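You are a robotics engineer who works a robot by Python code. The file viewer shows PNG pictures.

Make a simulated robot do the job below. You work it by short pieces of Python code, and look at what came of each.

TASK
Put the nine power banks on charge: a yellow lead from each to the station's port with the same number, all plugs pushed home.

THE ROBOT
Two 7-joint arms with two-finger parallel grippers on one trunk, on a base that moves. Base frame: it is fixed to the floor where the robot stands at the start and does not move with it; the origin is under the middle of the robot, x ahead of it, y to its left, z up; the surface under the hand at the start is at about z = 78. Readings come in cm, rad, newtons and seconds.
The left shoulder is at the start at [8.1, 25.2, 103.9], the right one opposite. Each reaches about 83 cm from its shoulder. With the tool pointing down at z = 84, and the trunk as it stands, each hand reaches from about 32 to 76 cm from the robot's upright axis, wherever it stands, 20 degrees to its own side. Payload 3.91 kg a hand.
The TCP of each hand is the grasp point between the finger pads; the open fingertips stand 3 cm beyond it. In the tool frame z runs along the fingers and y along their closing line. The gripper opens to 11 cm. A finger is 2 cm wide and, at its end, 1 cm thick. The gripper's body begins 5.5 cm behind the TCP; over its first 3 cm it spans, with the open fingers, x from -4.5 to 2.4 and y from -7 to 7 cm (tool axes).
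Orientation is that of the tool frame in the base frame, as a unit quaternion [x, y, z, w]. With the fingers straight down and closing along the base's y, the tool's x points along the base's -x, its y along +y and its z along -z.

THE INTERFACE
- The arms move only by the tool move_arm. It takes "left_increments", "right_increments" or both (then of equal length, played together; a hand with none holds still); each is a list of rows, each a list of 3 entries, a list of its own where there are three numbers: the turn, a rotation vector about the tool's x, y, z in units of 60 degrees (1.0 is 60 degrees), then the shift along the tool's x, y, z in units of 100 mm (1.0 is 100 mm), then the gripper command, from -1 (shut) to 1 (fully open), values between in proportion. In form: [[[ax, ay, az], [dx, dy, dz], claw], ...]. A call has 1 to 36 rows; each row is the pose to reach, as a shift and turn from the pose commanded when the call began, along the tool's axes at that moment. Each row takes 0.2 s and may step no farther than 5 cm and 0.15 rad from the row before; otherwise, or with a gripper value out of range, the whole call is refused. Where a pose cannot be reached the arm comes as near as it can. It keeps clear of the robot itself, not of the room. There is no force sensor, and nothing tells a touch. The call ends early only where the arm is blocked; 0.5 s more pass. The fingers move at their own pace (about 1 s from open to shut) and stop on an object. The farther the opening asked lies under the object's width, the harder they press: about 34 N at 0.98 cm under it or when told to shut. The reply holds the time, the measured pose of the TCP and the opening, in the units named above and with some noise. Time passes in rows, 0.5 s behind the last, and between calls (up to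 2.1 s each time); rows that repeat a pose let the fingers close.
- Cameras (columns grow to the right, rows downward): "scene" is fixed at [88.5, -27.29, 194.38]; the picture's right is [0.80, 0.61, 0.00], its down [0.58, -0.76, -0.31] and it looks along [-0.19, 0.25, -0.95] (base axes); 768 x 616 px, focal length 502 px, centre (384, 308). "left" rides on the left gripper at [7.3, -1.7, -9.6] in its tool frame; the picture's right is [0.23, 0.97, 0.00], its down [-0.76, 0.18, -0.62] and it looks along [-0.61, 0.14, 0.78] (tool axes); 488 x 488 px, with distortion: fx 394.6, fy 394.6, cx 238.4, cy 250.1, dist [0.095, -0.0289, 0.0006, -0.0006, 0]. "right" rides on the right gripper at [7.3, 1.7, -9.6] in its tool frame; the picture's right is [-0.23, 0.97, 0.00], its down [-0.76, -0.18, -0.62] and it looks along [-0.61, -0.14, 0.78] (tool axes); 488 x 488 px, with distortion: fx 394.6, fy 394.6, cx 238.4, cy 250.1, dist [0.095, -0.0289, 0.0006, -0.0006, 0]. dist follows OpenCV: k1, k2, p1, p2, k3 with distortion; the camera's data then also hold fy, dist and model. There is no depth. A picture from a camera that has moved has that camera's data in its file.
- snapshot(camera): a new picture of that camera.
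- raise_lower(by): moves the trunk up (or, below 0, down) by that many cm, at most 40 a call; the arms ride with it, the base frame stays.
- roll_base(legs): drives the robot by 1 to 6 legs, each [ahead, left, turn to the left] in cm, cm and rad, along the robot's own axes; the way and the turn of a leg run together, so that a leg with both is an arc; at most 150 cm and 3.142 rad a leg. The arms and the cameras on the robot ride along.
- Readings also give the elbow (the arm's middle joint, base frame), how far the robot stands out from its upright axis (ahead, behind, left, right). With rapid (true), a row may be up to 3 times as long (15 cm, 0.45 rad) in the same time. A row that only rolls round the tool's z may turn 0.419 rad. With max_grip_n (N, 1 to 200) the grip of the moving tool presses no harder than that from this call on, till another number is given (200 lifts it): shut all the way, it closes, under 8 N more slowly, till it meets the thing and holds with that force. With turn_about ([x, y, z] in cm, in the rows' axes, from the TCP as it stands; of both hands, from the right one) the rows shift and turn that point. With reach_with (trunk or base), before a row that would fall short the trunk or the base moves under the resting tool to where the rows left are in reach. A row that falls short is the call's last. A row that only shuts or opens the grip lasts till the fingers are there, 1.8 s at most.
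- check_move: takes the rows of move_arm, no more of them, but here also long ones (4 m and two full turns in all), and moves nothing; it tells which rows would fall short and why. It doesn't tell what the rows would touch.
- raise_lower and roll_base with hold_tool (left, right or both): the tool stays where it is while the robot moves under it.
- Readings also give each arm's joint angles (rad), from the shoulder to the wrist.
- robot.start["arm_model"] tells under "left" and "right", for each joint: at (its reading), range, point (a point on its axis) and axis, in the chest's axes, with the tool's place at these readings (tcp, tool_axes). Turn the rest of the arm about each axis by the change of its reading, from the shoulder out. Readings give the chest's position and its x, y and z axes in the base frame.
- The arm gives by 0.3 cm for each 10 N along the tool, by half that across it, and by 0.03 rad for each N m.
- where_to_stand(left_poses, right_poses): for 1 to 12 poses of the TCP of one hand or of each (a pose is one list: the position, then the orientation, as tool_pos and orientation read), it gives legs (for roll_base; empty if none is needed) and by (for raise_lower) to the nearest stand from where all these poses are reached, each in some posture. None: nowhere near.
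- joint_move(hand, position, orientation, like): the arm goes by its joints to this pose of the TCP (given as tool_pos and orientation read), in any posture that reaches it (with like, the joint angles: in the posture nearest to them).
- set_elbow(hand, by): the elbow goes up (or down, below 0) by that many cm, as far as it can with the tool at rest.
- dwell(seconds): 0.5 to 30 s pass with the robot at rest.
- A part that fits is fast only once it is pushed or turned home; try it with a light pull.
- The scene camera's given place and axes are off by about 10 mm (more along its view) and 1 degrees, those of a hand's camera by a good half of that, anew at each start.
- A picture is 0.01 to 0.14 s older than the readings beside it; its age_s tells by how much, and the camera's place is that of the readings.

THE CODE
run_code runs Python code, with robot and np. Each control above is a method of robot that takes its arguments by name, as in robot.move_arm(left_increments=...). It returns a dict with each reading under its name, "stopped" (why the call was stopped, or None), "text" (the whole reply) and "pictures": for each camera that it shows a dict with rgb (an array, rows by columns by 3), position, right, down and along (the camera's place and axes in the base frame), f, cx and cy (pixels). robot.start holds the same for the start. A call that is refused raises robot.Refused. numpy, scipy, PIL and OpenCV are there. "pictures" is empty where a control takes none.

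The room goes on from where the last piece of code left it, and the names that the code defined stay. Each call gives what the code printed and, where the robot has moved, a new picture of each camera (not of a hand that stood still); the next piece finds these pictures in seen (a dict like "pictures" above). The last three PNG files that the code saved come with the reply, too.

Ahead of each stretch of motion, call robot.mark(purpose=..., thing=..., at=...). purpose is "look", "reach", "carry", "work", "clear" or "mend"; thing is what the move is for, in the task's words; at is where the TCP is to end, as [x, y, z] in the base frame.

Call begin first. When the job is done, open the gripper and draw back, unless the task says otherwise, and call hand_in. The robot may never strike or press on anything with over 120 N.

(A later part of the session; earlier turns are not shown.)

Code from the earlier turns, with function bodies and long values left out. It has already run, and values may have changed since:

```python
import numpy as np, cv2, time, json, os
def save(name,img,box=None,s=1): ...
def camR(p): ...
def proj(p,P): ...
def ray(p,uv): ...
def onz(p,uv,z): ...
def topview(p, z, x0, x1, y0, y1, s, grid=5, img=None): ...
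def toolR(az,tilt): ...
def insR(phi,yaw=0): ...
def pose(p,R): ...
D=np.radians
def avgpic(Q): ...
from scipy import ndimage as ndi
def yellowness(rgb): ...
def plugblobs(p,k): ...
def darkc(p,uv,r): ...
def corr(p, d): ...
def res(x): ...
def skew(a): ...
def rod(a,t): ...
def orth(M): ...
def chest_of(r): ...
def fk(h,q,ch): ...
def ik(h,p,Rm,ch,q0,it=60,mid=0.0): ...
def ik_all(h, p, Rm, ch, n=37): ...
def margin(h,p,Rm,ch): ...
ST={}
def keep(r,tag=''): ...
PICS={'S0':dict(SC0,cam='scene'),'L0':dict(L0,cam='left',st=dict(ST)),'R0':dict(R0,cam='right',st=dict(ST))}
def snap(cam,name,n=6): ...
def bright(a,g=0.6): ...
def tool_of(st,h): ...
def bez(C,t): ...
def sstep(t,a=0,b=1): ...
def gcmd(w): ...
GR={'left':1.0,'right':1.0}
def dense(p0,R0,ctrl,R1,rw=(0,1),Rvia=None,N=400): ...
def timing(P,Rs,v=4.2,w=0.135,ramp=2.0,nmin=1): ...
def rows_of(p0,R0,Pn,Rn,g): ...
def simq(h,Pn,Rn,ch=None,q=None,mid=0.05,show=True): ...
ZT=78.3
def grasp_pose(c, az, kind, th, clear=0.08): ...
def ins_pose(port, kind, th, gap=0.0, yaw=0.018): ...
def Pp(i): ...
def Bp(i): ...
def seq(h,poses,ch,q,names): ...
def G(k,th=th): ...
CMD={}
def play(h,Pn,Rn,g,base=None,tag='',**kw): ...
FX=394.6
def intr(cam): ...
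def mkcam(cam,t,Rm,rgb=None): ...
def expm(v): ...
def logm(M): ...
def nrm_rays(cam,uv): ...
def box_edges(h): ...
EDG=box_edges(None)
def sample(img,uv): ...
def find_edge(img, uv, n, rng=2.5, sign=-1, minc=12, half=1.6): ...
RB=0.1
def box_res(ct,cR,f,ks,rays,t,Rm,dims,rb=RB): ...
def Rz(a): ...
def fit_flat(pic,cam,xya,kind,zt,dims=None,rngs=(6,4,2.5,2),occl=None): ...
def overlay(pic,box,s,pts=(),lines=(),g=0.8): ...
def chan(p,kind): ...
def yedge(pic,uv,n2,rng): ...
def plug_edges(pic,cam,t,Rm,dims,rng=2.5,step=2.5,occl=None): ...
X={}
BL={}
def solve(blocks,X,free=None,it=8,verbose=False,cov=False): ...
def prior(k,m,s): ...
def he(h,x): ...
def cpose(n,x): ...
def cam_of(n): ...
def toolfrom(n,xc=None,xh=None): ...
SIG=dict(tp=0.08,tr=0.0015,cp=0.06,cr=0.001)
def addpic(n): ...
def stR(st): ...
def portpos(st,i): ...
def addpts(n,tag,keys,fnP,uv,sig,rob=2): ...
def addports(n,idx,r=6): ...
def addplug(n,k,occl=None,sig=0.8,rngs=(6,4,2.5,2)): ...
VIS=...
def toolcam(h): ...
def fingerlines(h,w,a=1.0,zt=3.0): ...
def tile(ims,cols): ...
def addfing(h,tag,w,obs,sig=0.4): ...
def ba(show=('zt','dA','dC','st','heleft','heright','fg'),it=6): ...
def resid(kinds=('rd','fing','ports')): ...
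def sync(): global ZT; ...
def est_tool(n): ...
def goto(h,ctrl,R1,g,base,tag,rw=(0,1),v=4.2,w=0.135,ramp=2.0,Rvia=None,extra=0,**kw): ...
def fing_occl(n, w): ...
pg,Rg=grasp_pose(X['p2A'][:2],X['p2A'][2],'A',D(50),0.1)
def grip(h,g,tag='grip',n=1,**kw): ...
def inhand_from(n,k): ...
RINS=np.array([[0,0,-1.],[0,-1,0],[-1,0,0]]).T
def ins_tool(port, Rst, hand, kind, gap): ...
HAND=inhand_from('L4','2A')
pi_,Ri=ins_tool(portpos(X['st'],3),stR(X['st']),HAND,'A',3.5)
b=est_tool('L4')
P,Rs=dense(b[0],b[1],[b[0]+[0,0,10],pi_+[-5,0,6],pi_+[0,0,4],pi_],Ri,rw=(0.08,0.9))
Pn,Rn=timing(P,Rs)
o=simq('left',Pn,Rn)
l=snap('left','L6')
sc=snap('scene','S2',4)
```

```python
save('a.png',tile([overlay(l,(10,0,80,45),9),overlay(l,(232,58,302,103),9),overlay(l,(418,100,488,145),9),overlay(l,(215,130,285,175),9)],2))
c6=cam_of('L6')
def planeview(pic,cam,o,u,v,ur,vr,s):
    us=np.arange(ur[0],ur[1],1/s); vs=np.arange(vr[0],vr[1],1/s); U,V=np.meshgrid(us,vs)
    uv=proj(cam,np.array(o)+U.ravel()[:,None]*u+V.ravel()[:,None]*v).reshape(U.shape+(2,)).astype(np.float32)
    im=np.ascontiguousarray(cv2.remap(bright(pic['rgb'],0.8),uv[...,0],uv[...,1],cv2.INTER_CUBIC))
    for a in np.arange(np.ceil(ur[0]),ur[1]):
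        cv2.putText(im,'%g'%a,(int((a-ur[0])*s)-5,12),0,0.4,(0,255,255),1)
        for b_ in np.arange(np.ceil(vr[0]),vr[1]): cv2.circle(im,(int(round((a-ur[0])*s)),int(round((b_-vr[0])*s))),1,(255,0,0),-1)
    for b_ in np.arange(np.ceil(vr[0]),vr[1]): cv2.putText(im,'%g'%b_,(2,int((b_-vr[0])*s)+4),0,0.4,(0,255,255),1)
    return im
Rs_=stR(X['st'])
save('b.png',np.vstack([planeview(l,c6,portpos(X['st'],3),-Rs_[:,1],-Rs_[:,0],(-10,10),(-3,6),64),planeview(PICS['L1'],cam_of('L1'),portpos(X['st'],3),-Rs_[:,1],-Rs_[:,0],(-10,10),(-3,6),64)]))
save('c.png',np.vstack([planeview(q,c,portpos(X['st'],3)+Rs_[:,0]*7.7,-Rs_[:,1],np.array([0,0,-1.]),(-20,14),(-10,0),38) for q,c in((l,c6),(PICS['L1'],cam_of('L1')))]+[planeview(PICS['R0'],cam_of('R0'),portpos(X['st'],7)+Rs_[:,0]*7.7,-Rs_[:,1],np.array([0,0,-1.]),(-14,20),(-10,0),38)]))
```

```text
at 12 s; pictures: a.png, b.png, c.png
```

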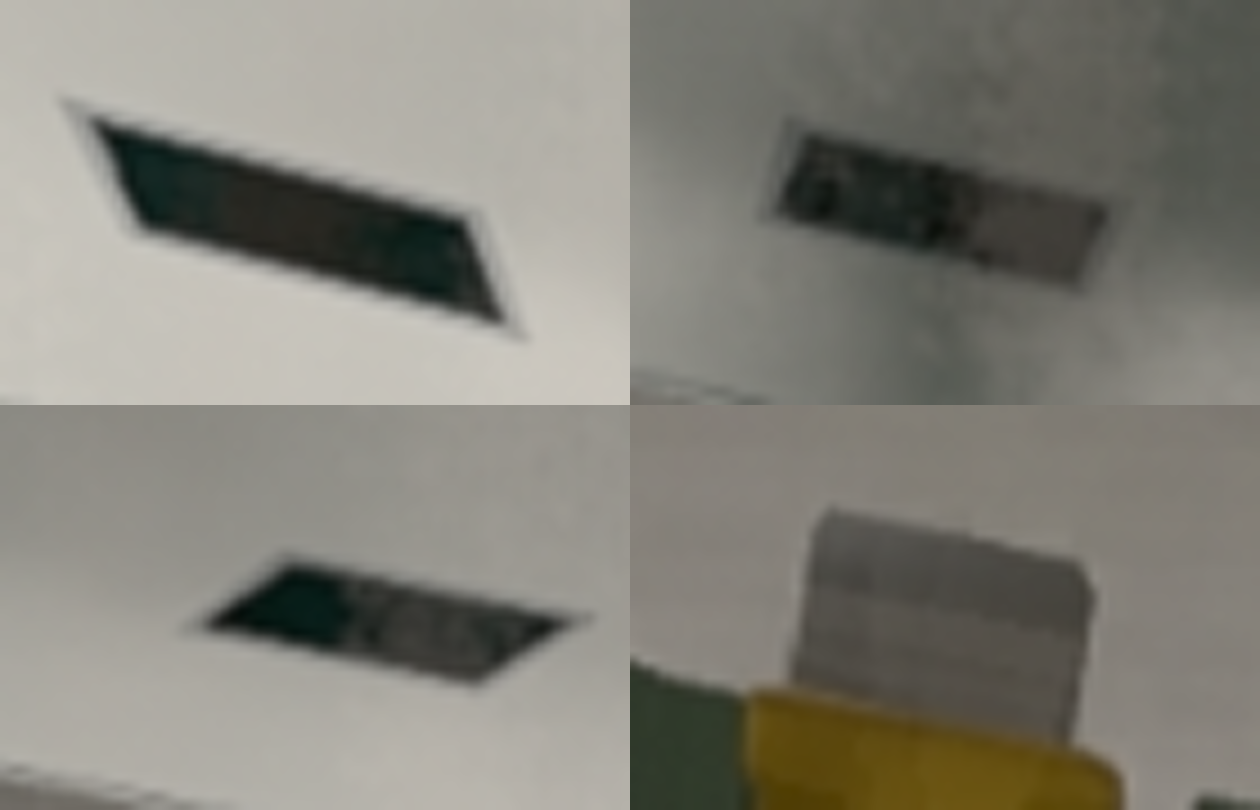

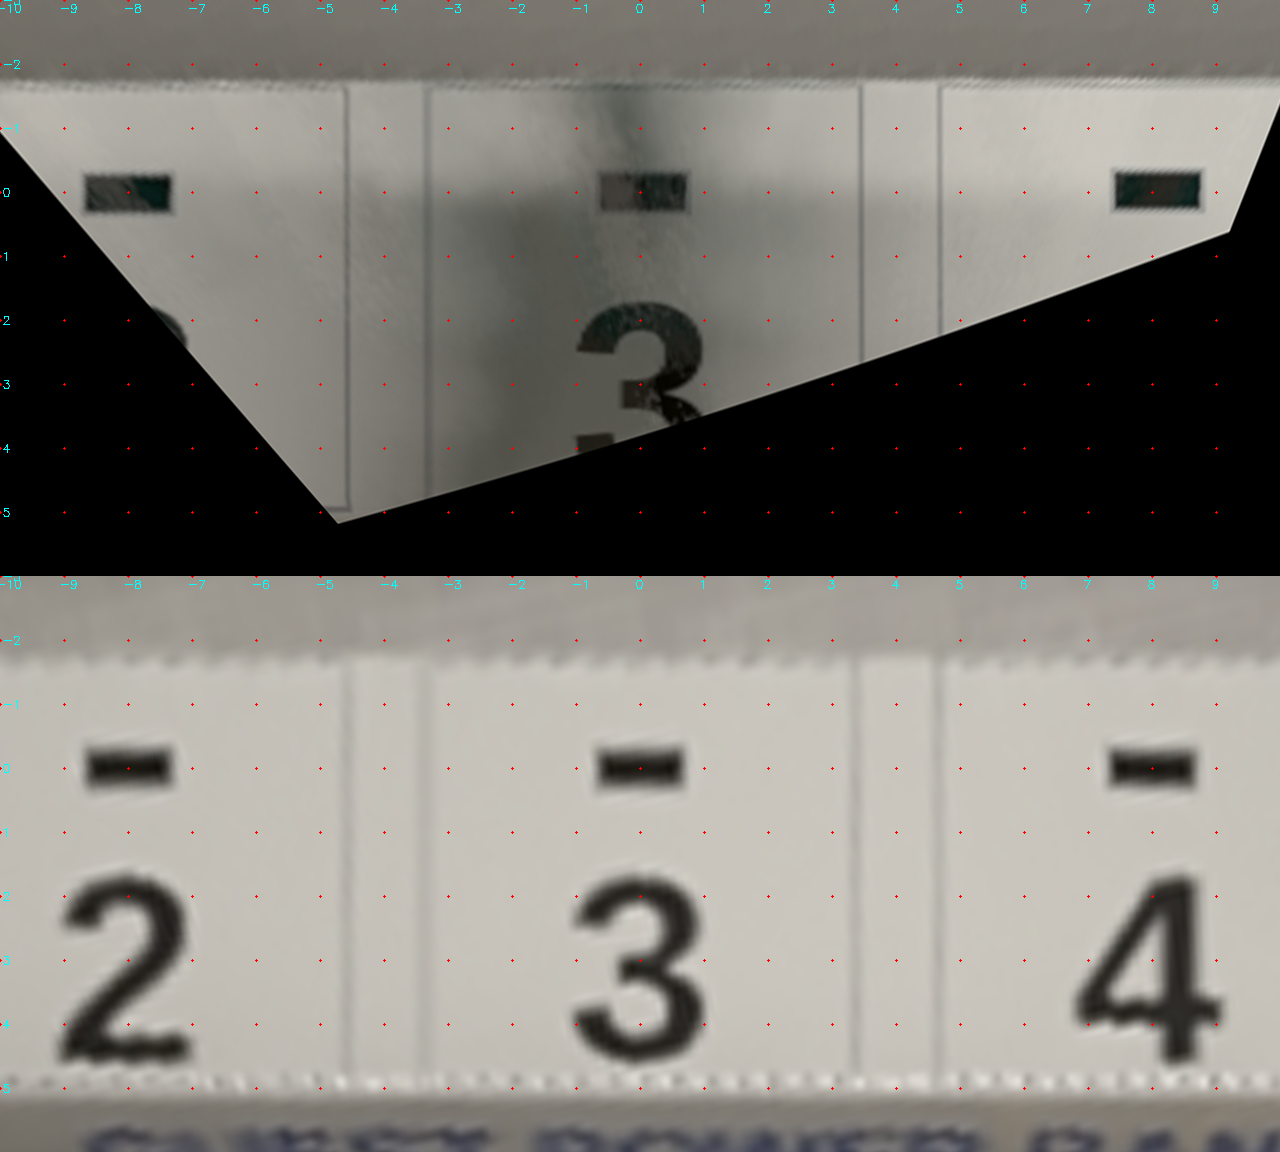

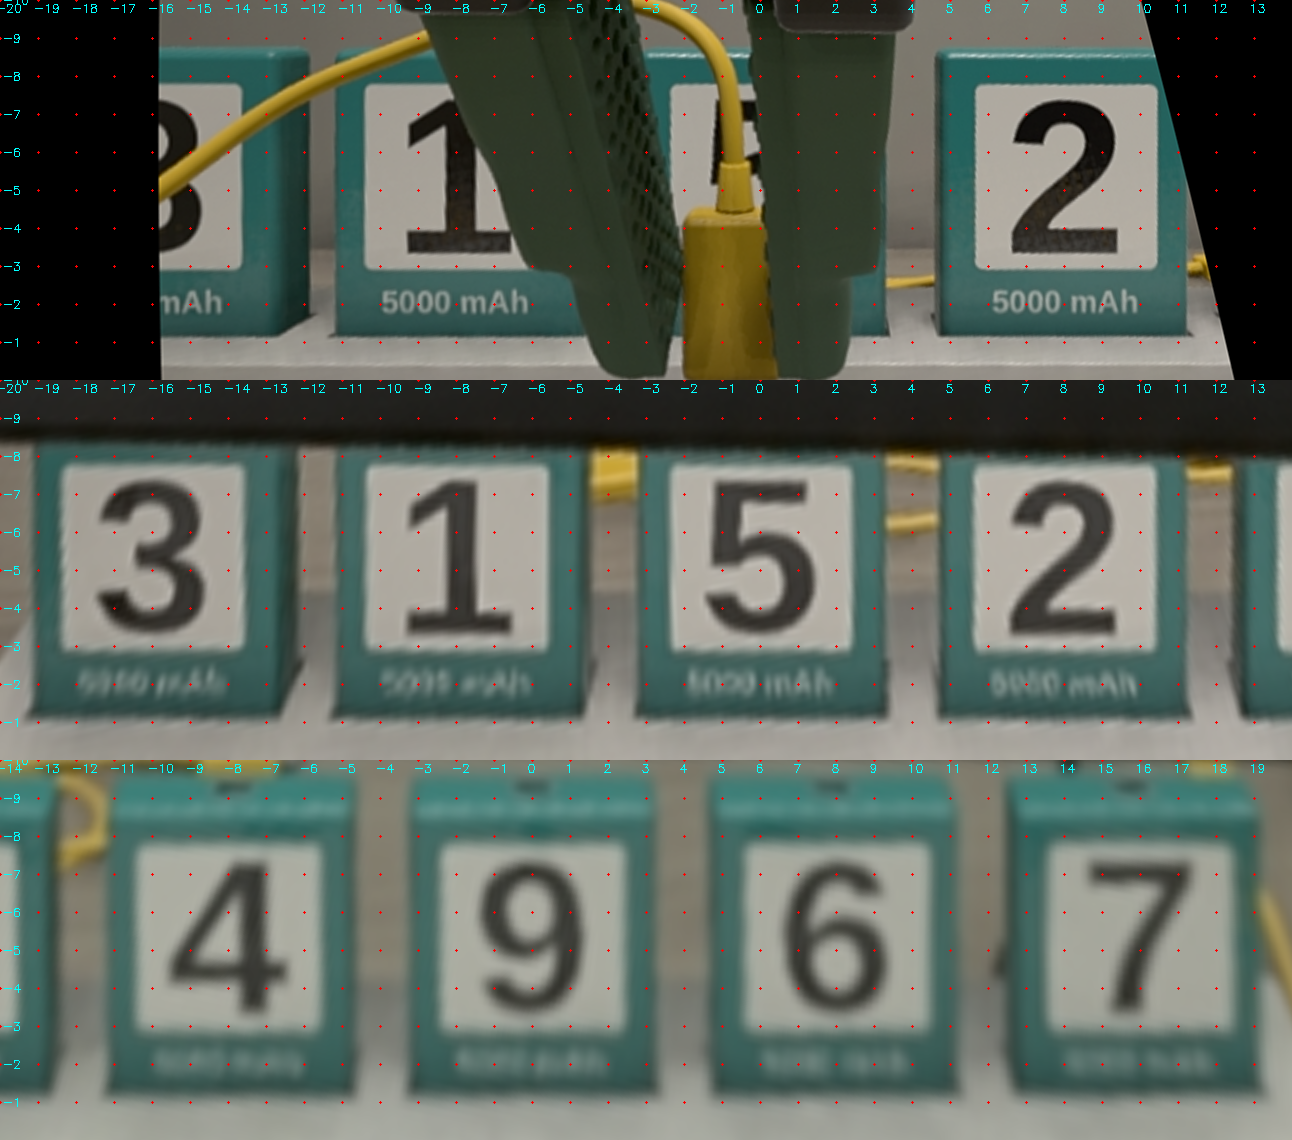

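```python
def yedge(pic,uv,n2,rng):
    near=pic.get('near',False)
    f=find_edge(chan(pic,'s'),uv,n2,rng,minc=18) if not near else None
    if near:
        return find_edge(chan(pic,'y'),uv,n2,rng,minc=14,half=1.8)
    if f is None: return None
    s=np.arange(-4,4.01,0.2); v=sample(chan(pic,'y'),f[0][None]+s[:,None]*n2[None]); s0=0
    for it in range(3):
        vi,vo=np.interp([s0-1.5,s0+1.5],s,v); mid=(vi+vo)/2
        c=np.where((v[:-1]>=mid)&(v[1:]<mid)&(np.abs(s[:-1]-s0)<1.5))[0]
        if len(c)==0: return None
        j=c[np.argmin(np.abs(s[c]-s0))]; s0=s[j]+0.2*(v[j]-mid)/(v[j]-v[j+1])
    return f[0]+s0*n2,vi-vo
def find_ridge(img,uv,n,rng=2.5,minc=5):
    s=np.arange(-rng-3,rng+3.01,0.2); v=sample(img,uv[None]+s[:,None]*n[None]); v=ndi.gaussian_filter1d(v,2.5)
    d=(np.roll(v,12)+np.roll(v,-12))/2-v; d[np.abs(s)>rng]=-9; i=np.argmax(d)
    if d[i]<minc or abs(s[i])>rng-0.3: return None
    return uv+(s[i]+0.1*(d[i-1]-d[i+1])/(d[i-1]-2*d[i]+d[i+1]))*n,d[i]
def body_mask(n):
    # pixels hidden by the hand itself or by yellow leads
    p=PICS[n]; a=p['rgb']; m=(yellowness(a)>0.38)&(a[...,0]>35)
    m=m.astype(np.uint8)
    if p['cam']!='scene':
        h=p['cam']; c=toolcam(h); w=p['st'][h+'_width']+0.1
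        for s in(-1,1):
            for z0,z1,t in((0.8,3.05,1.15),(-2,1.0,1.8),(-5.5,-2,2.3)):
                P=[[x,s*(w/2+y),z] for x in(-1.05,1.05) for y in(-.05,t) for z in(z0,z1)]
                cv2.fillConvexPoly(m,cv2.convexHull(proj(c,P).round().astype(np.int32)),1)
        cv2.fillConvexPoly(m,np.array([[0,308],[488,380],[488,488],[0,488]] if h=='left' else [[0,398],[488,338],[488,488],[0,488]],np.int32),1)
    return cv2.dilate(m,np.ones((7,7),np.uint8))>0
SHOW={}
def addlines(n,tag,keys,segfn,kinds,sig=0.5,rng=2.5,step=3.0,mask=None,minc=10):
    # segfn -> (K,3,3): end a, end b, direction toward the side where the value is lower ('e') ; kinds: (channel,'e'|'r')
    pic=PICS[n]; c=cam_of(n); S_=segfn(*[X[k] for k in keys]); ob=[]; H,Wd=pic['rgb'].shape[:2]
    mask=body_mask(n) if mask is None else mask
    for j,(a,b,o) in enumerate(S_):
        if ((np.array([a,b])-c['position'])@c['along']).min()<3: continue
        e=proj(c,[a,b]); ln=np.linalg.norm(e[1]-e[0])
        if ln<3 or ln>900: continue
        for u in np.linspace(0,1,max(2,min(24,int(ln/step)))):
            P=a+(b-a)*u; uv=proj(c,[P,P+(b-a)*0.01,P+o*0.02])
            if not(6<uv[0,0]<Wd-7 and 6<uv[0,1]<H-7) or mask[int(uv[0,1]+.5),int(uv[0,0]+.5)]: continue
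            tg=uv[1]-uv[0]; n2=np.array([tg[1],-tg[0]])/np.linalg.norm(tg)
            if n2@(uv[2]-uv[0])<0: n2=-n2
            ch_,ty=kinds[j] if isinstance(kinds,list) else kinds
            f=find_edge(chan(pic,ch_),uv[0],n2,rng,minc=minc) if ty=='e' else find_ridge(chan(pic,ch_),uv[0],n2,rng,minc=3)
            if f is not None: ob.append((j,f[0][0],f[0][1],ty=='e'))
    if len(ob)<3: BL.pop((tag,n),None); return 0
    ob=np.array(ob,float); js=ob[:,0].astype(int); rays=nrm_rays(c['cam'],ob[:,1:3]); f=c['f']; ise=ob[:,3]
    wt=1/np.sqrt(np.maximum(1,np.bincount(js)[js]/6))
    def fn(xc,eb,*a):
        ct,cR=cpose(n,xc); Sg=segfn(*a)[js]; d=rays@cR.T; nn=np.cross(Sg[:,0]-ct,Sg[:,1]-ct); nn/=np.linalg.norm(nn,axis=1,keepdims=True)
        nn*=np.sign((nn*Sg[:,2]).sum(1))[:,None]
        return ((d*nn).sum(1)*f-eb[0]*ise)/sig*wt
    BL[tag,n]=(['c'+n,'el'+c['cam']]+keys,fn,1.0); SHOW[tag,n]=ob[:,1:3]; return len(ob)
for c_ in('left','right','scene'): prior('el'+c_,[0],[.2])
prior('sg',[0.285,0.67,3.35],[.05,.05,.1]); prior('lb',[7.7,5.35,2.43,2.43],[.3,.3,.1,.1])
for i in range(1,10): prior('b%d'%i,[0,0,0],[.02,.02,.005])
ex,ey,ez=np.eye(3)
def toW(st,Sg): Rm=stR(st); o=Sg@Rm.T; o[:,:2]+=st[:3]; return o
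def port_segs(idx):
    def f(st,sg):
        L=[]
        for i in idx:
            c=np.array([0,-(i-5)*st[4],0]); a,b=sg[:2]
            for s in(-1,1):
                L.append([c+[s*a,-b+.12,0],c+[s*a,b-.12,0],-s*ex]); L.append([c+[-a+.13,s*b,0],c+[a-.13,s*b,0],-s*ey])
        return toW(st,np.array(L))
    return f
def cell_segs(idx):
    def f(st,sg): return toW(st,np.array([[[-4.5,-(i-5)*st[4]+s*sg[2],0],[1.3,-(i-5)*st[4]+s*sg[2],0],ey] for i in idx for s in(-1,1)]))
    return f
def label_segs(i):
    def f(st,lb,b):
        L=[]; a,h=lb[2:4]
        for s in(-1,1):
            L.append([[0,-a+.4,s*h],[0,a-.4,s*h],s*ez]); L.append([[0,s*a,-h+.4],[0,s*a,h-.4],s*ey])
        L=np.array(L,float); L[:,:2]+=[-0.75,0,0]; L=L@Rz(b[2]).T; L[:,:2]+=[lb[0]+0.75+b[0],-(i-5)*st[4]+b[1],lb[1]]
        return toW(st,L)
    return f
def inview(n,P,m=40):
    c=cam_of(n); q=(np.array(P)-c['position'])@camR(c)
    return q[2]>3 and abs(q[0]/q[2])<0.62+m/400 and abs(q[1]/q[2])<0.62+m/400
def addstation(n,rng=2.5,near=True,labels=True):
    idx=[i for i in range(1,10) if inview(n,portpos(X['st'],i),60)]; m=body_mask(n); o=[]
    if near and idx: o.append(addlines(n,'pedge',['st','sg'],port_segs(idx),('g','e'),rng=rng,mask=m,step=2))
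    if idx: o.append(addlines(n,'cell',['st','sg'],cell_segs(idx),('g','r'),rng=rng,mask=m,step=5))
    if labels:
        for i in range(1,10):
            if inview(n,portpos(X['st'],i)+[7.7,0,5],60): o.append(addlines(n,'lab%d'%i,['st','lb','b%d'%i],label_segs(i),('R','e'),rng=rng,mask=m,step=4,minc=25))
    return o
_chan=chan
def chan(p,kind):
    if kind=='R':
        if '_R' not in p: p['_R']=ndi.spline_filter(p['rgb'][...,0].astype(float),3)
        return p['_R']
    return _chan(p,kind)
for n in('L2','L3','L4'):
    PICS[n]['near']=n!='L2'
    for k in(VIS.get(n) or ['2A']): addplug(n,k,None if n=='L2' else fing_occl(n,3.0),rngs=(2.5,2))
for n,ks in VIS.items():
    if n!='L2':
        for k in ks:
            if ('plug',n,k) in BL: addplug(n,k,rngs=(2.5,2))
SIG.update(tp=0.08,tr=0.002,cp=0.06,cr=0.0015)
for rng in(4,2.5):
    print(addstation('L6',rng),addstation('L1',2.5,False),addstation('L0',2,False,False),addstation('L2',2.5,False,False),addstation('R0',2.5,False),addstation('R1',2.5,False))
    sd=ba(('zt','dA','dC','st','sg','lb','heleft','heright','fg','ebleft','elleft','elright'))
resid(('rd',))
print([X['b%d'%i] for i in range(1,10)])
print({k:round(float(np.sqrt((b[1](*[X[a] for a in b[0]])**2).mean())),2) for k,b in BL.items() if k[1]=='L6'})
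save('a.png',overlay(l,(0,0,488,400),2.5,[(v,(255,0,0)) for k,v in SHOW.items() if k[1]=='L6']))
```

```text
no fit L0 1C
no fit R1 6C
[104, 77, 24, 25, 6, 68] [64, 15, 17, 16, 17, 17, 5] [40] [0] [50, 0, 11, 25, 23, 22, 22, 21] [72, 0, 15, 25, 24, 22, 23]
zt [78.162] [0.051]
dA [2.72  1.632 0.753] [0.02  0.013 0.05 ]
dC [2.493 1.221 0.691] [0.04  0.024 0.06 ]
st [77.107  7.85  81.395  0.02   8.   ] [0.036 0.036 0.047 0.001 0.004]
sg [0.292 0.668 3.375] [0.01  0.009 0.004]
lb [7.705 5.322 2.395 2.432] [0.019 0.017 0.01  0.009]
heleft [-0.491 -0.016  0.467  0.001 -0.007 -0.007] [0.03  0.018 0.047 0.001 0.001 0.001]
heright [ 0.066 -0.54   0.493  0.001  0.004 -0.005] [0.034 0.026 0.051 0.002 0.002 0.001]
fg [0.96  2.985 0.181] [0.006 0.035 0.034]
ebleft [0.032] [0.121]
elleft [0.014] [0.098]
elright [0.192] [0.057]
[105, 77, 24, 26, 6, 72] [64, 15, 17, 17, 17, 17, 5] [40] [0] [50, 0, 11, 25, 23, 22, 22, 21] [72, 0, 15, 25, 23, 22, 23]
zt [78.162] [0.051]
dA [2.719 1.632 0.753] [0.02  0.013 0.05 ]
dC [2.493 1.221 0.691] [0.04  0.024 0.06 ]
st [77.106  7.85  81.395  0.02   8.   ] [0.036 0.036 0.047 0.001 0.004]
sg [0.291 0.667 3.375] [0.01  0.009 0.004]
lb [7.705 5.323 2.395 2.433] [0.019 0.017 0.01  0.009]
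heleft [-0.491 -0.016  0.467  0.001 -0.007 -0.007] [0.03  0.018 0.047 0.001 0.001 0.001]
heright [ 0.066 -0.54   0.493  0.001  0.004 -0.005] [0.034 0.026 0.051 0.002 0.002 0.001]
fg [0.96  2.985 0.181] [0.006 0.035 0.034]
ebleft [0.032] [0.121]
elleft [0.011] [0.098]
elright [0.188] [0.057]
('rd', 'L0') [-0.4 -1.6 -0.6  0.3 -0.2  0.5  0.4  1.4  0.2 -0.5 -0.1 -0.3]
('rd', 'L1') [-0.9  0.1  0.8  0.2  0.3 -0.5  0.1  0.5 -0.6 -0.2  0.1 -0.3]
('rd', 'L2') [-0.1 -0.4 -0.3 -0.6 -0.1 -0.7 -0.5  0.8  0.4 -0.   0.2  0.4]
('rd', 'R0') [ 0.4  0.   0.4  0.1 -0.1 -0.5  0.7 -0.  -1.2 -0.4  0.   0.2]
('rd', 'R1') [ 0.9 -0.6 -0.5  0.2  0.1  0.3 -1.  -0.6  1.2  0.6 -0.  -0.3]
('rd', 'L3') [-1.9 -0.7 -0.7 -1.7  0.2 -0.   1.9  1.3  0.2  1.3 -0.3  0. ]
('rd', 'L4') [-0.4 -1.3 -0.7 -1.2  0.   0.1  0.3  0.2  0.9  1.   0.1 -0.2]
('rd', 'L6') [-1.3 -1.2  2.   0.5 -0.4  0.4  0.8  0.6 -1.6  0.1  0.2  0.8]
[array([-0.002,  0.001, -0.   ]), array([-0.001, -0.002,  0.001]), array([ 0.001, -0.011,  0.   ]), array([-0.006, -0.009,  0.   ]), array([-0.003, -0.003,  0.   ]), array([ 0.001, -0.002, -0.   ]), array([ 0.001, -0.003, -0.   ]), array([ 0.002, -0.007,  0.   ]), array([ 0.006, -0.003, -0.001])]
{('rd', 'L6'): 0.98, ('pedge', 'L6'): 0.28, ('cell', 'L6'): 0.25, ('lab1', 'L6'): 0.1, ('lab2', 'L6'): 0.08, ('lab3', 'L6'): 0.11, ('lab4', 'L6'): 0.11}
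at 12 s; pictures: a.png
```

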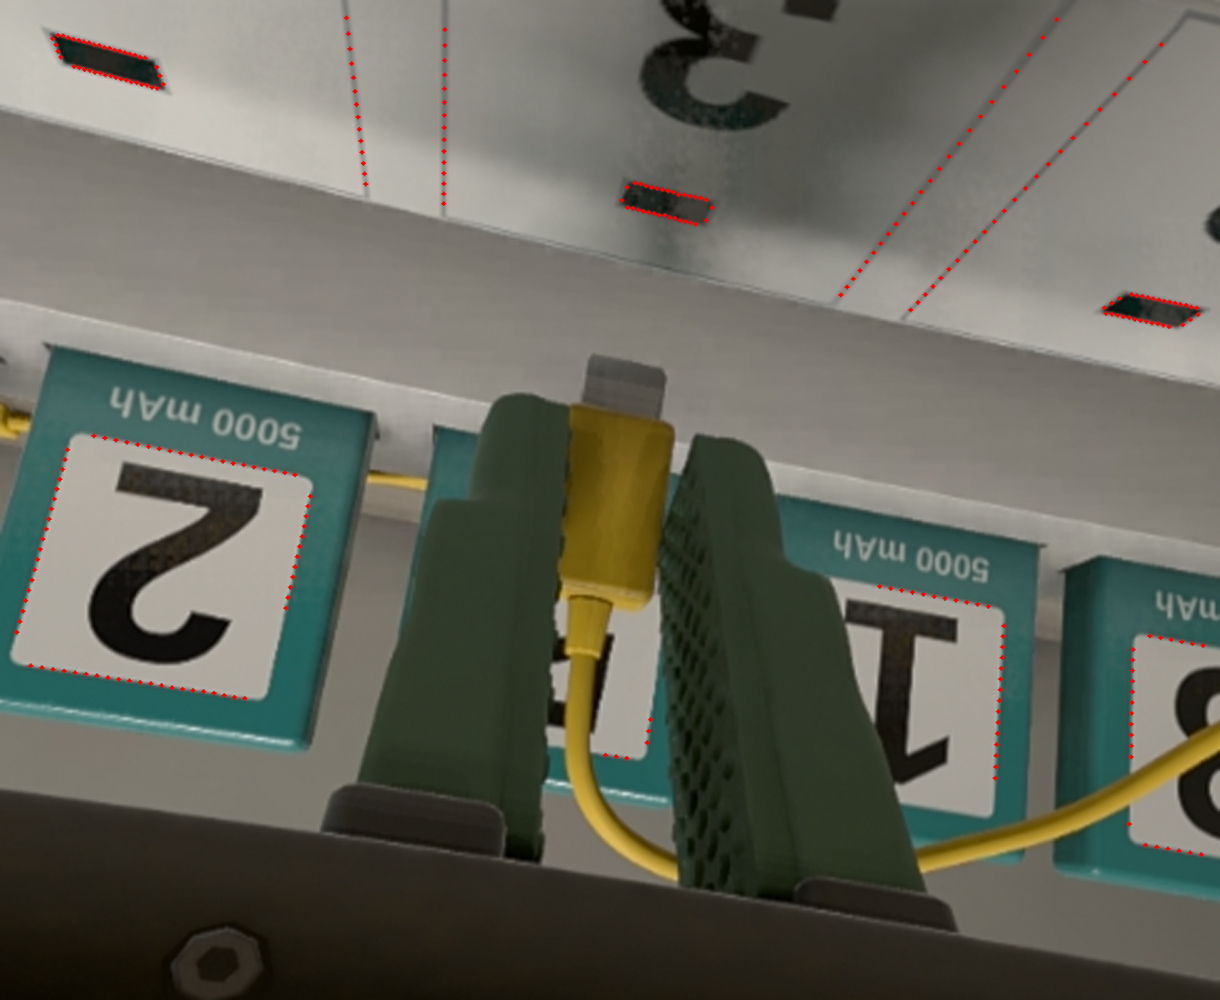

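```python
prior('mA',[0.95,1.2,0.45],[.1,.1,.03]); prior('mC',[0.65,0.84,0.26],[.1,.1,.03])
HREF={}
def hpose(k,x): t,Rm=HREF[k]; return t+Rm@x[:3],Rm@expm(x[3:6])
def sil_edges(pic,cam,t,Rm,dims,rb,sel,finder,step=2.0,occl=None,margin=2.0):
    h=np.array(dims)/2-rb; c=(cam['position']-t)@Rm; out=[]
    for k,(ax,sg) in enumerate(EDG):
        o=[i for i in range(3) if i!=ax]; vis=[sg[i]*c[i]>h[i] for i in o]
        if vis[0]==vis[1]: continue
        e=np.eye(3)[ax]; a=sg*h; nn=np.cross(e,a-c); nn/=np.linalg.norm(nn)
        if nn@sg<0: nn=-nn
        ends=proj(cam,t+(np.array([a-e*h[ax],a+e*h[ax]]))@Rm.T); ln=np.linalg.norm(ends[1]-ends[0])
        if ln<5: continue
        for u in np.linspace(-1,1,max(2,int(ln/step)))*h[ax]*(1-2*margin/ln):
            q=a+e*u+nn*rb
            if not sel(ax,sg,q): continue
            W=t+np.array([q,q+nn*0.05,q+e*0.05])@Rm.T
            if occl is not None and occl(W[0]): continue
            uv=proj(cam,W); tg=uv[2]-uv[0]; n2=np.array([tg[1],-tg[0]]); n2/=np.linalg.norm(n2)
            if n2@(uv[1]-uv[0])<0: n2=-n2
            f=finder(uv[0],n2)
            if f is not None: out.append((k,f[0][0],f[0][1],f[1]))
    return np.array(out).reshape(-1,4)
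def anyedge(pic,rng,minc=7):
    def f(uv,n2):
        c=[e for e in(find_edge(chan(pic,'g'),uv,n2,rng,sign=s,minc=minc,half=1.4) for s in(-1,1)) if e is not None]
        return max(c,key=lambda e:e[1]) if c else None
    return f
def mbox(t,Rm,dm,mm): return t+Rm[:,0]*(dm[0]/2+mm[0]/2-0.1),[mm[0]+0.2,mm[1],mm[2]]
RM=0.04
def tool_occl(h,w):
    c=he(h,X['he'+h])[0]
    def f(q):
        s=np.linspace(0.3,1,60)[:,None]; Q=c+s*(q-c)
        return bool(np.any((np.abs(Q[:,0])<1.1)&(Q[:,2]<3.15)&(np.abs(Q[:,1])>w/2-0.1)&(np.abs(Q[:,1])<w/2+np.where(Q[:,2]>1,1.2,2.2))))
    return f
def hand_edges(n,k,x=None,rng=2.5,metal=True,tip=True):
    pic=PICS[n]; h=pic['cam']; cam=toolcam(h); kind=k[1]; dm=X['d'+kind]; t,Rm=hpose(k,X['h'+k] if x is None else x); oc=tool_occl(h,dm[1])
    E=sil_edges(pic,cam,t,Rm,dm,RB,lambda ax,sg,q:not(ax==1 and sg[0]<0 and abs(q[1])<0.42) and ax!=2,lambda uv,n2:find_edge(chan(pic,'y'),uv,n2,rng,minc=14,half=1.8),occl=oc)
    M=np.zeros((0,4))
    if metal:
        mt,md=mbox(t,Rm,dm,X['m'+kind])
        M=sil_edges(pic,cam,mt,Rm,md,RM,lambda ax,sg,q:ax!=2 and q[0]>-md[0]/2+0.42 and (tip or ax==0),anyedge(pic,rng),occl=oc,margin=3,step=1.5)
    return E,M
def addhand(n,k,**kw):
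    E,M=hand_edges(n,k,**kw); h=PICS[n]['cam']; kind=k[1]
    re,rm=nrm_rays(h,E[:,1:3]),nrm_rays(h,M[:,1:3]) if len(M) else np.zeros((0,3)); ke,km=E[:,0].astype(int),M[:,0].astype(int)
    def fn(xh,xk,dm,mm,eb):
        ct,cR=he(h,xh); t,Rm=hpose(k,xk); mt,md=mbox(t,Rm,dm,mm)
        return np.r_[(box_res(ct,cR,FX,ke,re,t,Rm,dm)-eb[0])/0.8,box_res(ct,cR,FX,km,rm,mt,Rm,md,RM)/1.5]
    BL['hand',n]=(['he'+h,'h'+k,'d'+kind,'m'+kind,'eb'+h],fn,1.0); SHOW['hand',n]=np.r_[E[:,1:3],M[:,1:3]]
    return E,M
def newhand(k,n,sig=(0.03,0.02,0.012)):
    # tie the in-hand pose to the plug's lying pose seen in picture n (taken at the grasp pose)
    HREF[k]=inhand_from(n,k); X['h'+k]=np.zeros(6); h=PICS[n]['cam']
    def fn(xc,xh,xp,zt,dm,xk):
        tp,tR=toolfrom(n,xc,xh); t,Rm=hpose(k,xk); tw=tp+tR@t; Rw=tR@Rm; Rp=Rz(xp[2])
        e=(tw-[xp[0],xp[1],zt[0]+dm[2]/2])@Rp
        return np.array([e[0]/sig[0],e[2]/sig[1],Rw[2,0]/sig[2],t[1]/0.04,xk[3]/0.012,xk[5]/0.012])
    BL['tie',k]=(['c'+n,'he'+h,'p'+k,'zt','d'+k[1],'h'+k],fn,0)
def plugworld(n,k):
    tp,tR=toolfrom(n); t,Rm=hpose(k,X['h'+k]); return tp+tR@t,tR@Rm
def offset(n,k,port,Rst):
    t,Rm=plugworld(n,k); kind=k[1]; tip=t+Rm[:,0]*(X['d'+kind][0]/2+X['m'+kind][0])
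    return (tip-port)@Rst,logm(Rst.T@Rm@RINS.T)
def modellines(k,h,col=(0,255,255)):
    t,Rm=hpose(k,X['h'+k]); dm=X['d'+k[1]]; mm=X['m'+k[1]]; c=toolcam(h); a=dm[0]/2
    q=lambda x0,x1,w,z:proj(c,t+np.array([[x0,-w,z],[x1,-w,z],[x1,w,z],[x0,w,z],[x0,-w,z]])@Rm.T)
    return [(q(-a,a,dm[1]/2,dm[2]/2),col),(q(a,a+mm[0],mm[1]/2,mm[2]/2),col)]
newhand('2A','L4')
ims=[]
for n in('L5','L6'):
    for rng in(4,2.5,2):
        E,M=addhand(n,'2A',rng=rng); solve([BL['hand',n],BL['tie','2A'],BL['pr','mA']],X,free={'h2A','mA'})
    r_=BL['hand',n][1](*[X[a] for a in BL['hand',n][0]])
    print(n,X['h2A'],X['mA'],len(E),len(M),{int(k):round(r_[:len(E)][E[:,0]==k].mean()*.8,2) for k in set(E[:,0])},{int(k):round(r_[len(E):][M[:,0]==k].mean()*1.5,2) for k in set(M[:,0])})
    ims.append(overlay(PICS[n],(205,130,295,270),7,[(SHOW['hand',n],(255,0,0))],modellines('2A','left')))
save('a.png',tile(ims,2))
sd=ba(('dA','mA','h2A','zt'))
print(offset('L6','2A',portpos(X['st'],3),stR(X['st'])))
```

```text
raw in-hand [-0.529  0.017  3.165] [-0.005  0.    -0.004]
L5 [-0.033  0.028 -0.004 -0.002 -0.    -0.003] [0.861 1.163 0.448] 30 36 {1: np.float64(-0.15), 4: np.float64(0.82), 7: np.float64(0.06)} {1: np.float64(0.09), 2: np.float64(-0.24), 7: np.float64(-0.05)}
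L6 [-0.038  0.047 -0.008 -0.003  0.001 -0.003] [0.868 1.161 0.449] 32 36 {1: np.float64(-0.26), 4: np.float64(0.31), 7: np.float64(0.02)} {1: np.float64(0.22), 2: np.float64(-0.44), 7: np.float64(-0.04)}
dA [2.727 1.631 0.754] [0.02  0.013 0.049]
mA [0.862 1.16  0.449] [0.019 0.021 0.03 ]
h2A [-0.038  0.037 -0.013 -0.004 -0.001 -0.004] [0.032 0.014 0.059 0.011 0.012 0.007]
zt [78.156] [0.051]
(array([ 0.116, -0.198,  2.681]), array([ 0.016, -0.001, -0.002]))
at 12 s; pictures: a.png
```

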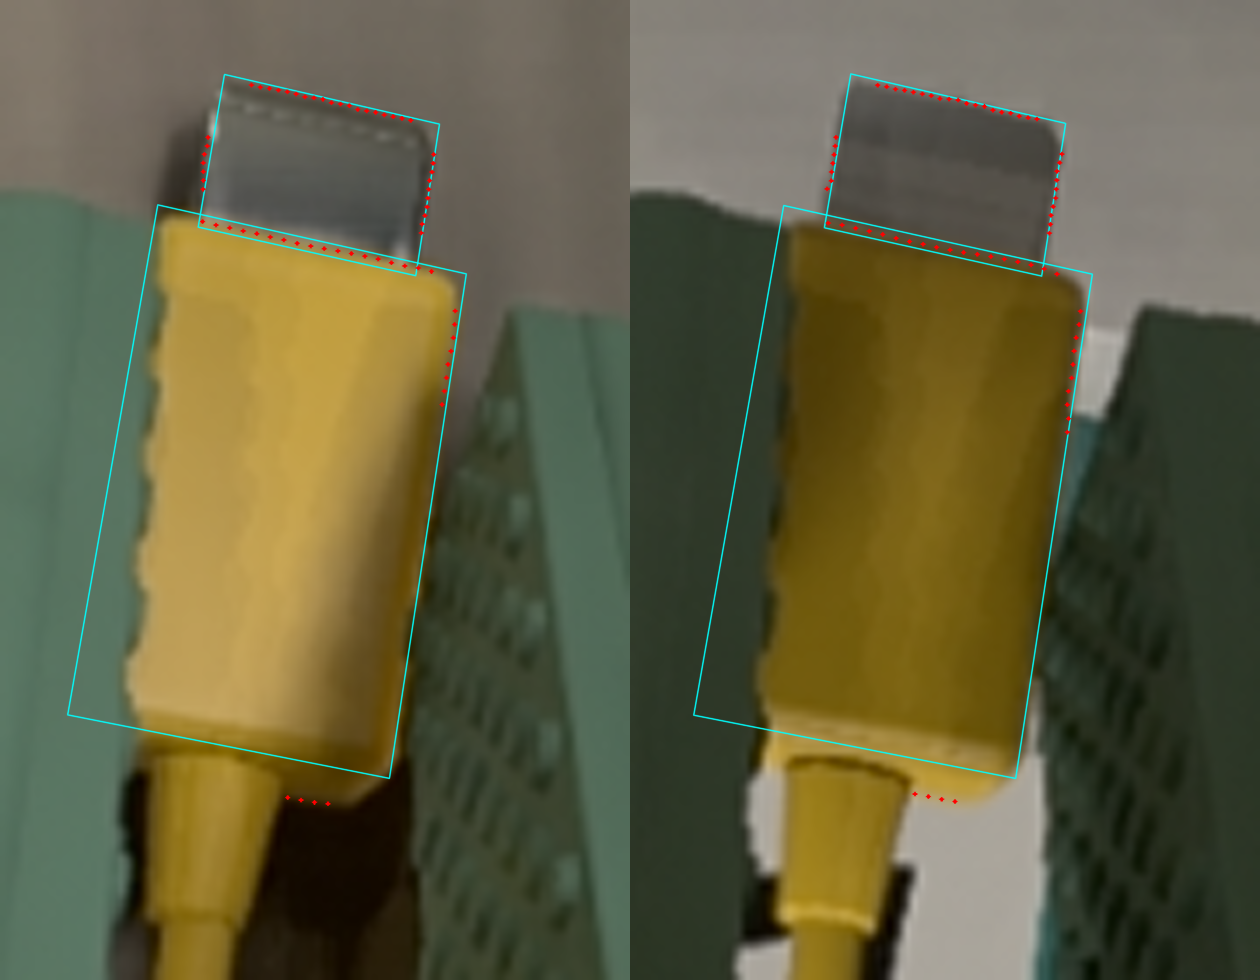

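```python
def tip_tool(k,port,Rst,tipgap):
    return ins_tool(port,Rst,hpose(k,X['h'+k]),k[1],tipgap+X['m'+k[1]][0])
CNT={'left':7,'right':2,'scene':3}
def look(h,n=6):
    nm=h[0].upper()+str(CNT[h]); CNT[h]+=1; snap(h,nm,n)
    if h!='scene': addpic(nm); PICS[nm]['near']=True
    return nm
def local(n,extra=()):
    fr={'c'+n}|set(extra); solve([b for b in BL.values() if fr&set(b[0])],X,free=fr)
def locate(n):
    for rng in(7,4,2.5):
        o=addstation(n,rng); local(n)
    return o
def rms(n): return {k[0]:round(float(np.sqrt((b[1](*[X[a] for a in b[0]])**2).mean())),2) for k,b in BL.items() if k[1]==n}
port=portpos(X['st'],3); Rs_=stR(X['st'])
tp,tR=tip_tool('2A',port,Rs_,0.3)
r=goto('left',[tp+[0,0,1.0],tp],tR,-1,est_tool('L6'),'near3',v=1.2)
n=look('left'); print(locate(n),rms(n))
print(offset(n,'2A',port,Rs_))
save('a.png',overlay(PICS[n],(190,100,320,230),8,[(v,(255,0,0)) for k,v in SHOW.items() if k[1]==n],modellines('2A','left')))
```

```text
near3 rows 5 t 13.9 pos [74.3  24.01 85.98] err [-0.04  0.16  0.  ] rot [-0.003 -0.     0.005] w 1.58 q [2.208, 0.915, -1.761, 2.044, 0.857, -1.185, 1.337] chest [22.28, 0.21, 105.64]
[99, 93, 19, 0, 16, 35] {'rd': 1.18, 'pedge': 0.33, 'cell': 0.26, 'lab1': 0.12, 'lab3': 0.2, 'lab4': 0.15}
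(array([-0.041,  0.028,  0.329]), array([-0.004, -0.   ,  0.006]))
at 14 s; pictures: scene, left, a.png
```

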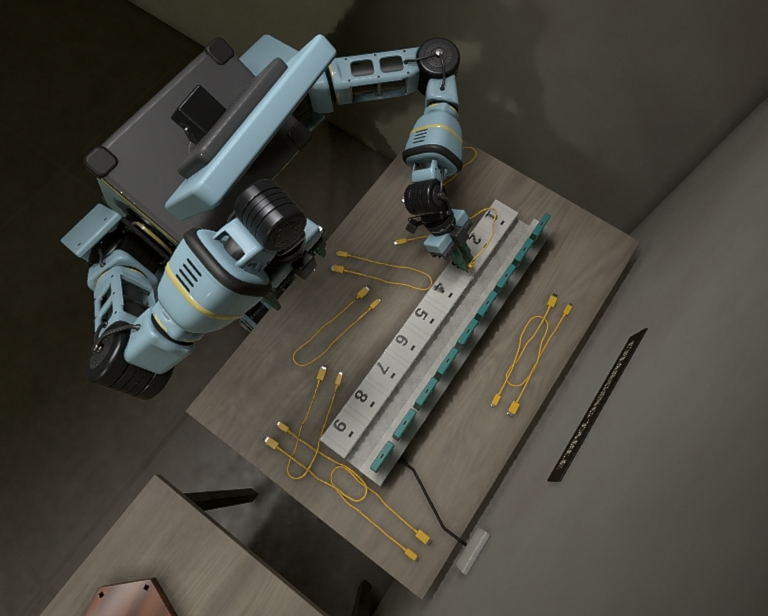

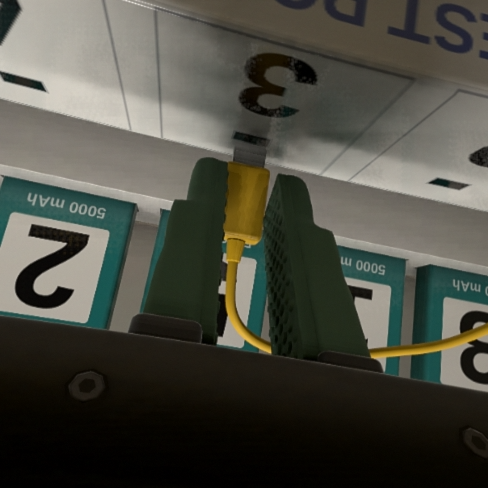

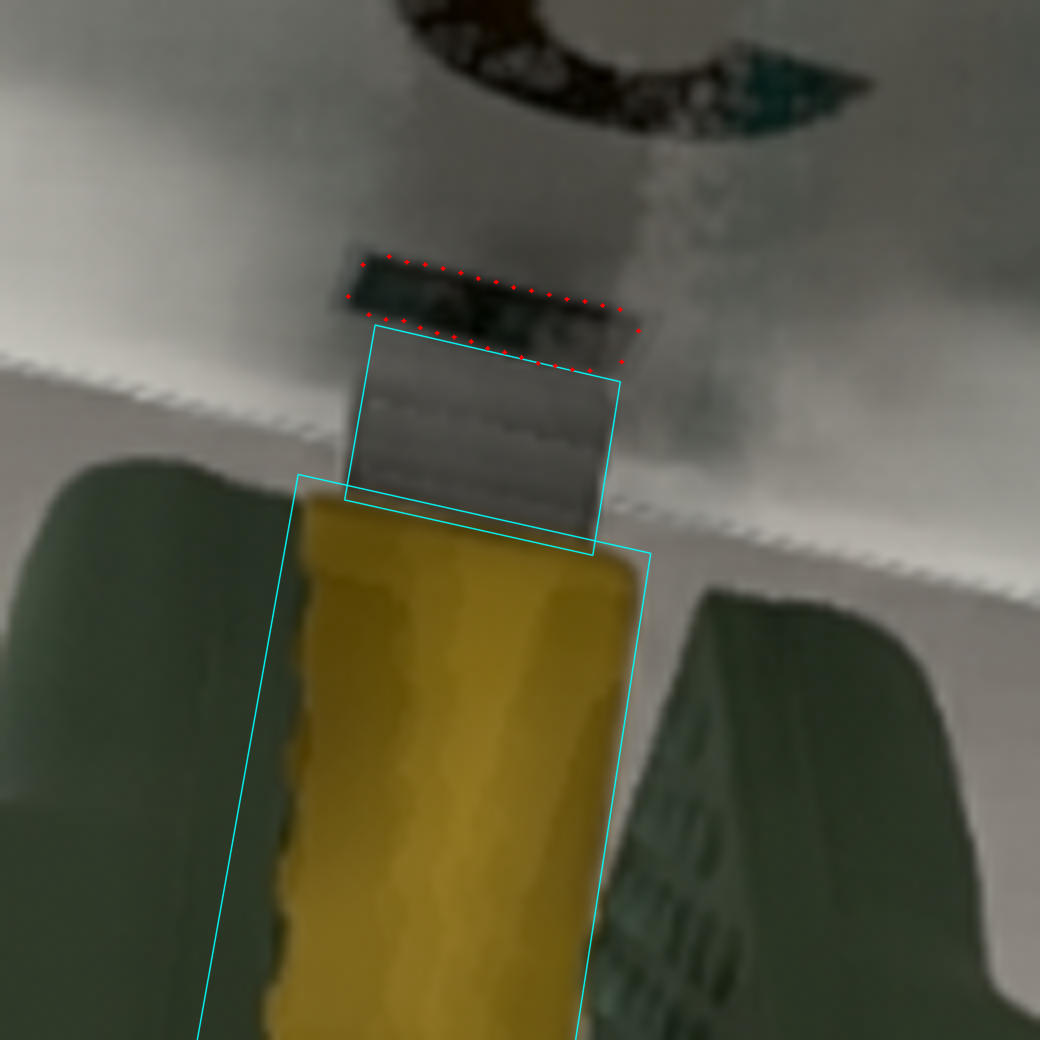

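```python
robot.mark(purpose='work',thing='push the large plug home in station port 3',at=[float(v) for v in tip_tool('2A',port,Rs_,-0.86)[0]])
tp,tR=tip_tool('2A',port,Rs_,-0.5); b=est_tool(n)
Pn=np.array([b[0]+(tp-b[0])*[f,f,z] for f,z in((0.8,0.2),(1,0.5),(1,0.8),(1,1))]); Rn=np.array([b[1]]*4)
r=play('left',Pn,Rn,-1,base=b,tag='in3')
n=look('left'); print(locate(n),rms(n))
print(offset(n,'2A',port,Rs_))
def slip(n,k,**kw):
    x0=X['h'+k].copy(); Y=dict(X); old=BL.get(('hand',n))
    for rng in(5,2.5):
        E,M=addhand(n,k,x=Y['h'+k],rng=rng,**kw)
        solve([BL['hand',n],(['h'+k],lambda x:(x-x0)/[.3,.1,.03,.01,.01,.02],0)],Y,free={'h'+k})
    BL.pop(('hand',n))
    if old: BL['hand',n]=old
    return Y['h'+k]-x0
print('slip',slip(n,'2A',metal=False))
save('a.png',overlay(PICS[n],(190,110,320,270),7,[],modellines('2A','left')))
```

```text
in3 rows 4 t 15.0 pos [74.54 23.7  85.49] err [ 0.2  -0.15  0.31] rot [ 0.002 -0.004 -0.   ] w 1.58 q [2.194, 0.911, -1.761, 2.042, 0.84, -1.178, 1.342] chest [22.17, 0.18, 105.54]
[84, 90, 16, 0, 15, 29] {'rd': 1.08, 'pedge': 0.48, 'cell': 0.3, 'lab1': 0.1, 'lab3': 0.15, 'lab4': 0.14}
(array([-0.002, -0.049, -0.135]), array([-0.003, -0.004,  0.005]))
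slip [ 0.011 -0.001  0.009 -0.    -0.002 -0.003]
at 15 s; pictures: scene, left, a.png
```

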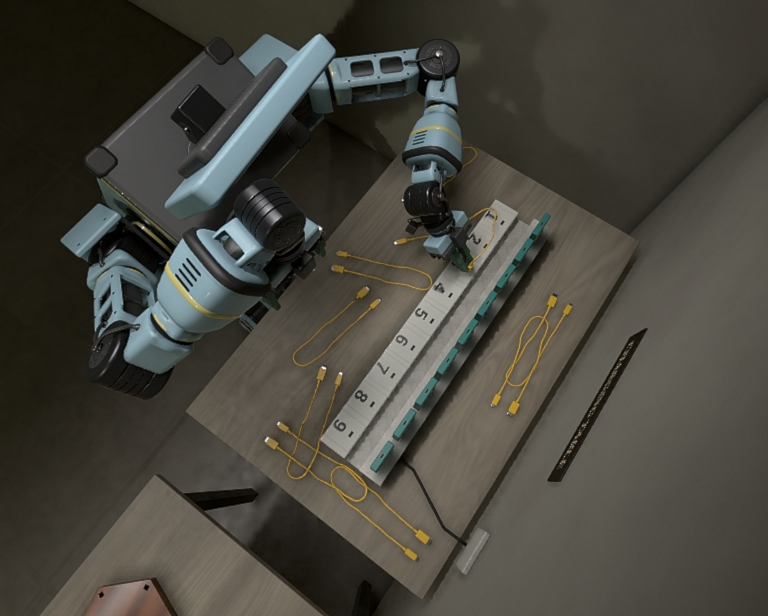

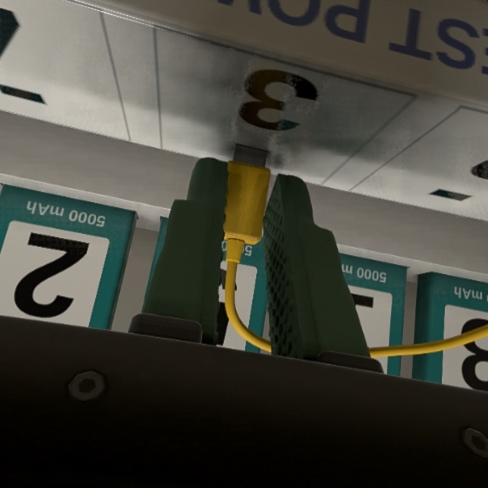

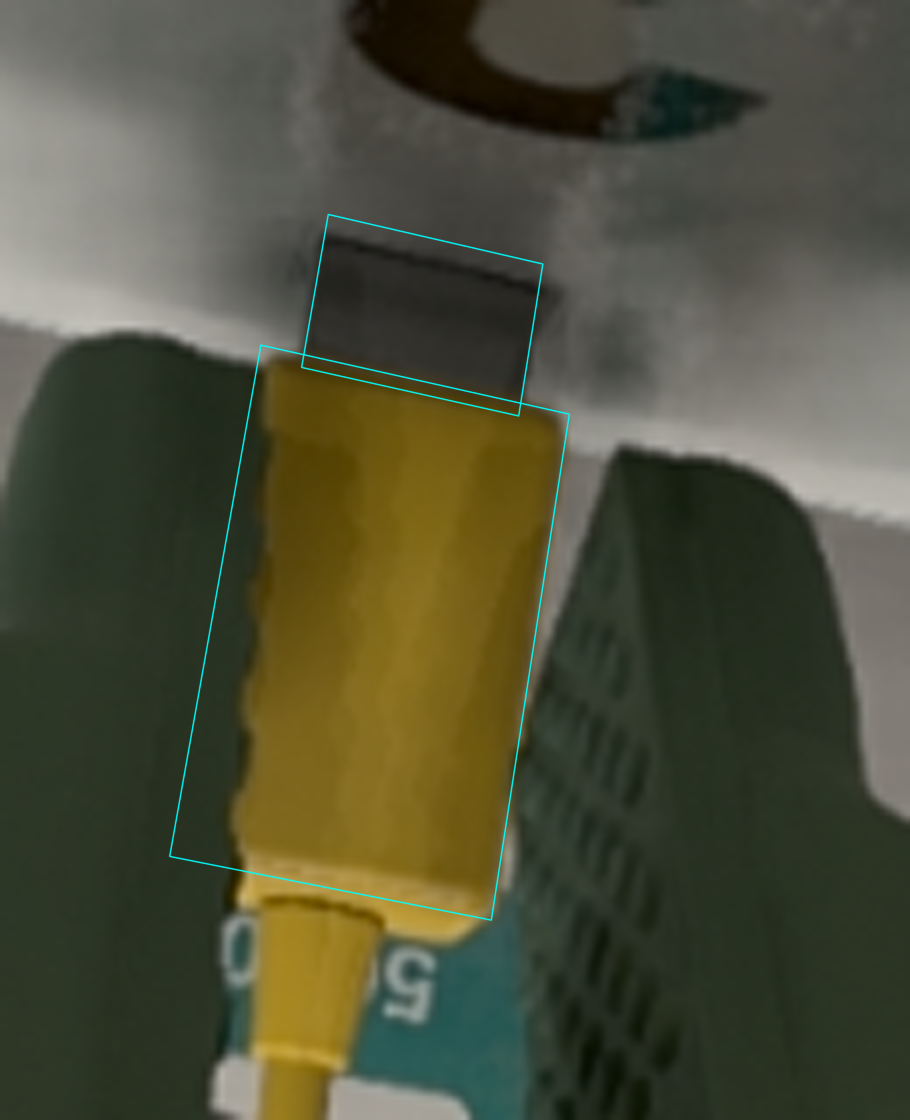

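```python
def nudge(h,ds,g=-1,tag='nudge',Rb=None,**kw):
    # shifts (base axes, cm) from the commanded pose
    Rm=CMD[h][1] if Rb is None else Rb; p0=CMD[h][0]
    return play(h,np.array([p0+d for d in ds]),np.array([Rm]*len(ds)),g,base=(p0,Rm),tag=tag,**kw)
r=nudge('left',[[0,0,-0.2],[0,0,-0.4]])
n=look('left'); print(locate(n),rms(n))
print(offset(n,'2A',port,Rs_),'slip',slip(n,'2A',metal=False))
save('a.png',overlay(PICS[n],(190,110,320,270),7,[],modellines('2A','left')))
```

```text
nudge rows 2 t 15.6 pos [74.41 23.86 85.29] err [0.07 0.01 0.51] rot [ 0.002 -0.008  0.002] w 1.58 q [2.187, 0.911, -1.763, 2.04, 0.827, -1.178, 1.347] chest [22.12, 0.18, 105.54]
[82, 87, 18, 0, 15, 28] {'rd': 1.0, 'pedge': 0.58, 'cell': 0.31, 'lab1': 0.17, 'lab3': 0.25, 'lab4': 0.11}
(array([-0.004, -0.02 , -0.319]), array([-0.003, -0.008,  0.006])) slip [ 0.003 -0.001  0.009 -0.    -0.001 -0.001]
at 16 s; pictures: scene, a.png
```

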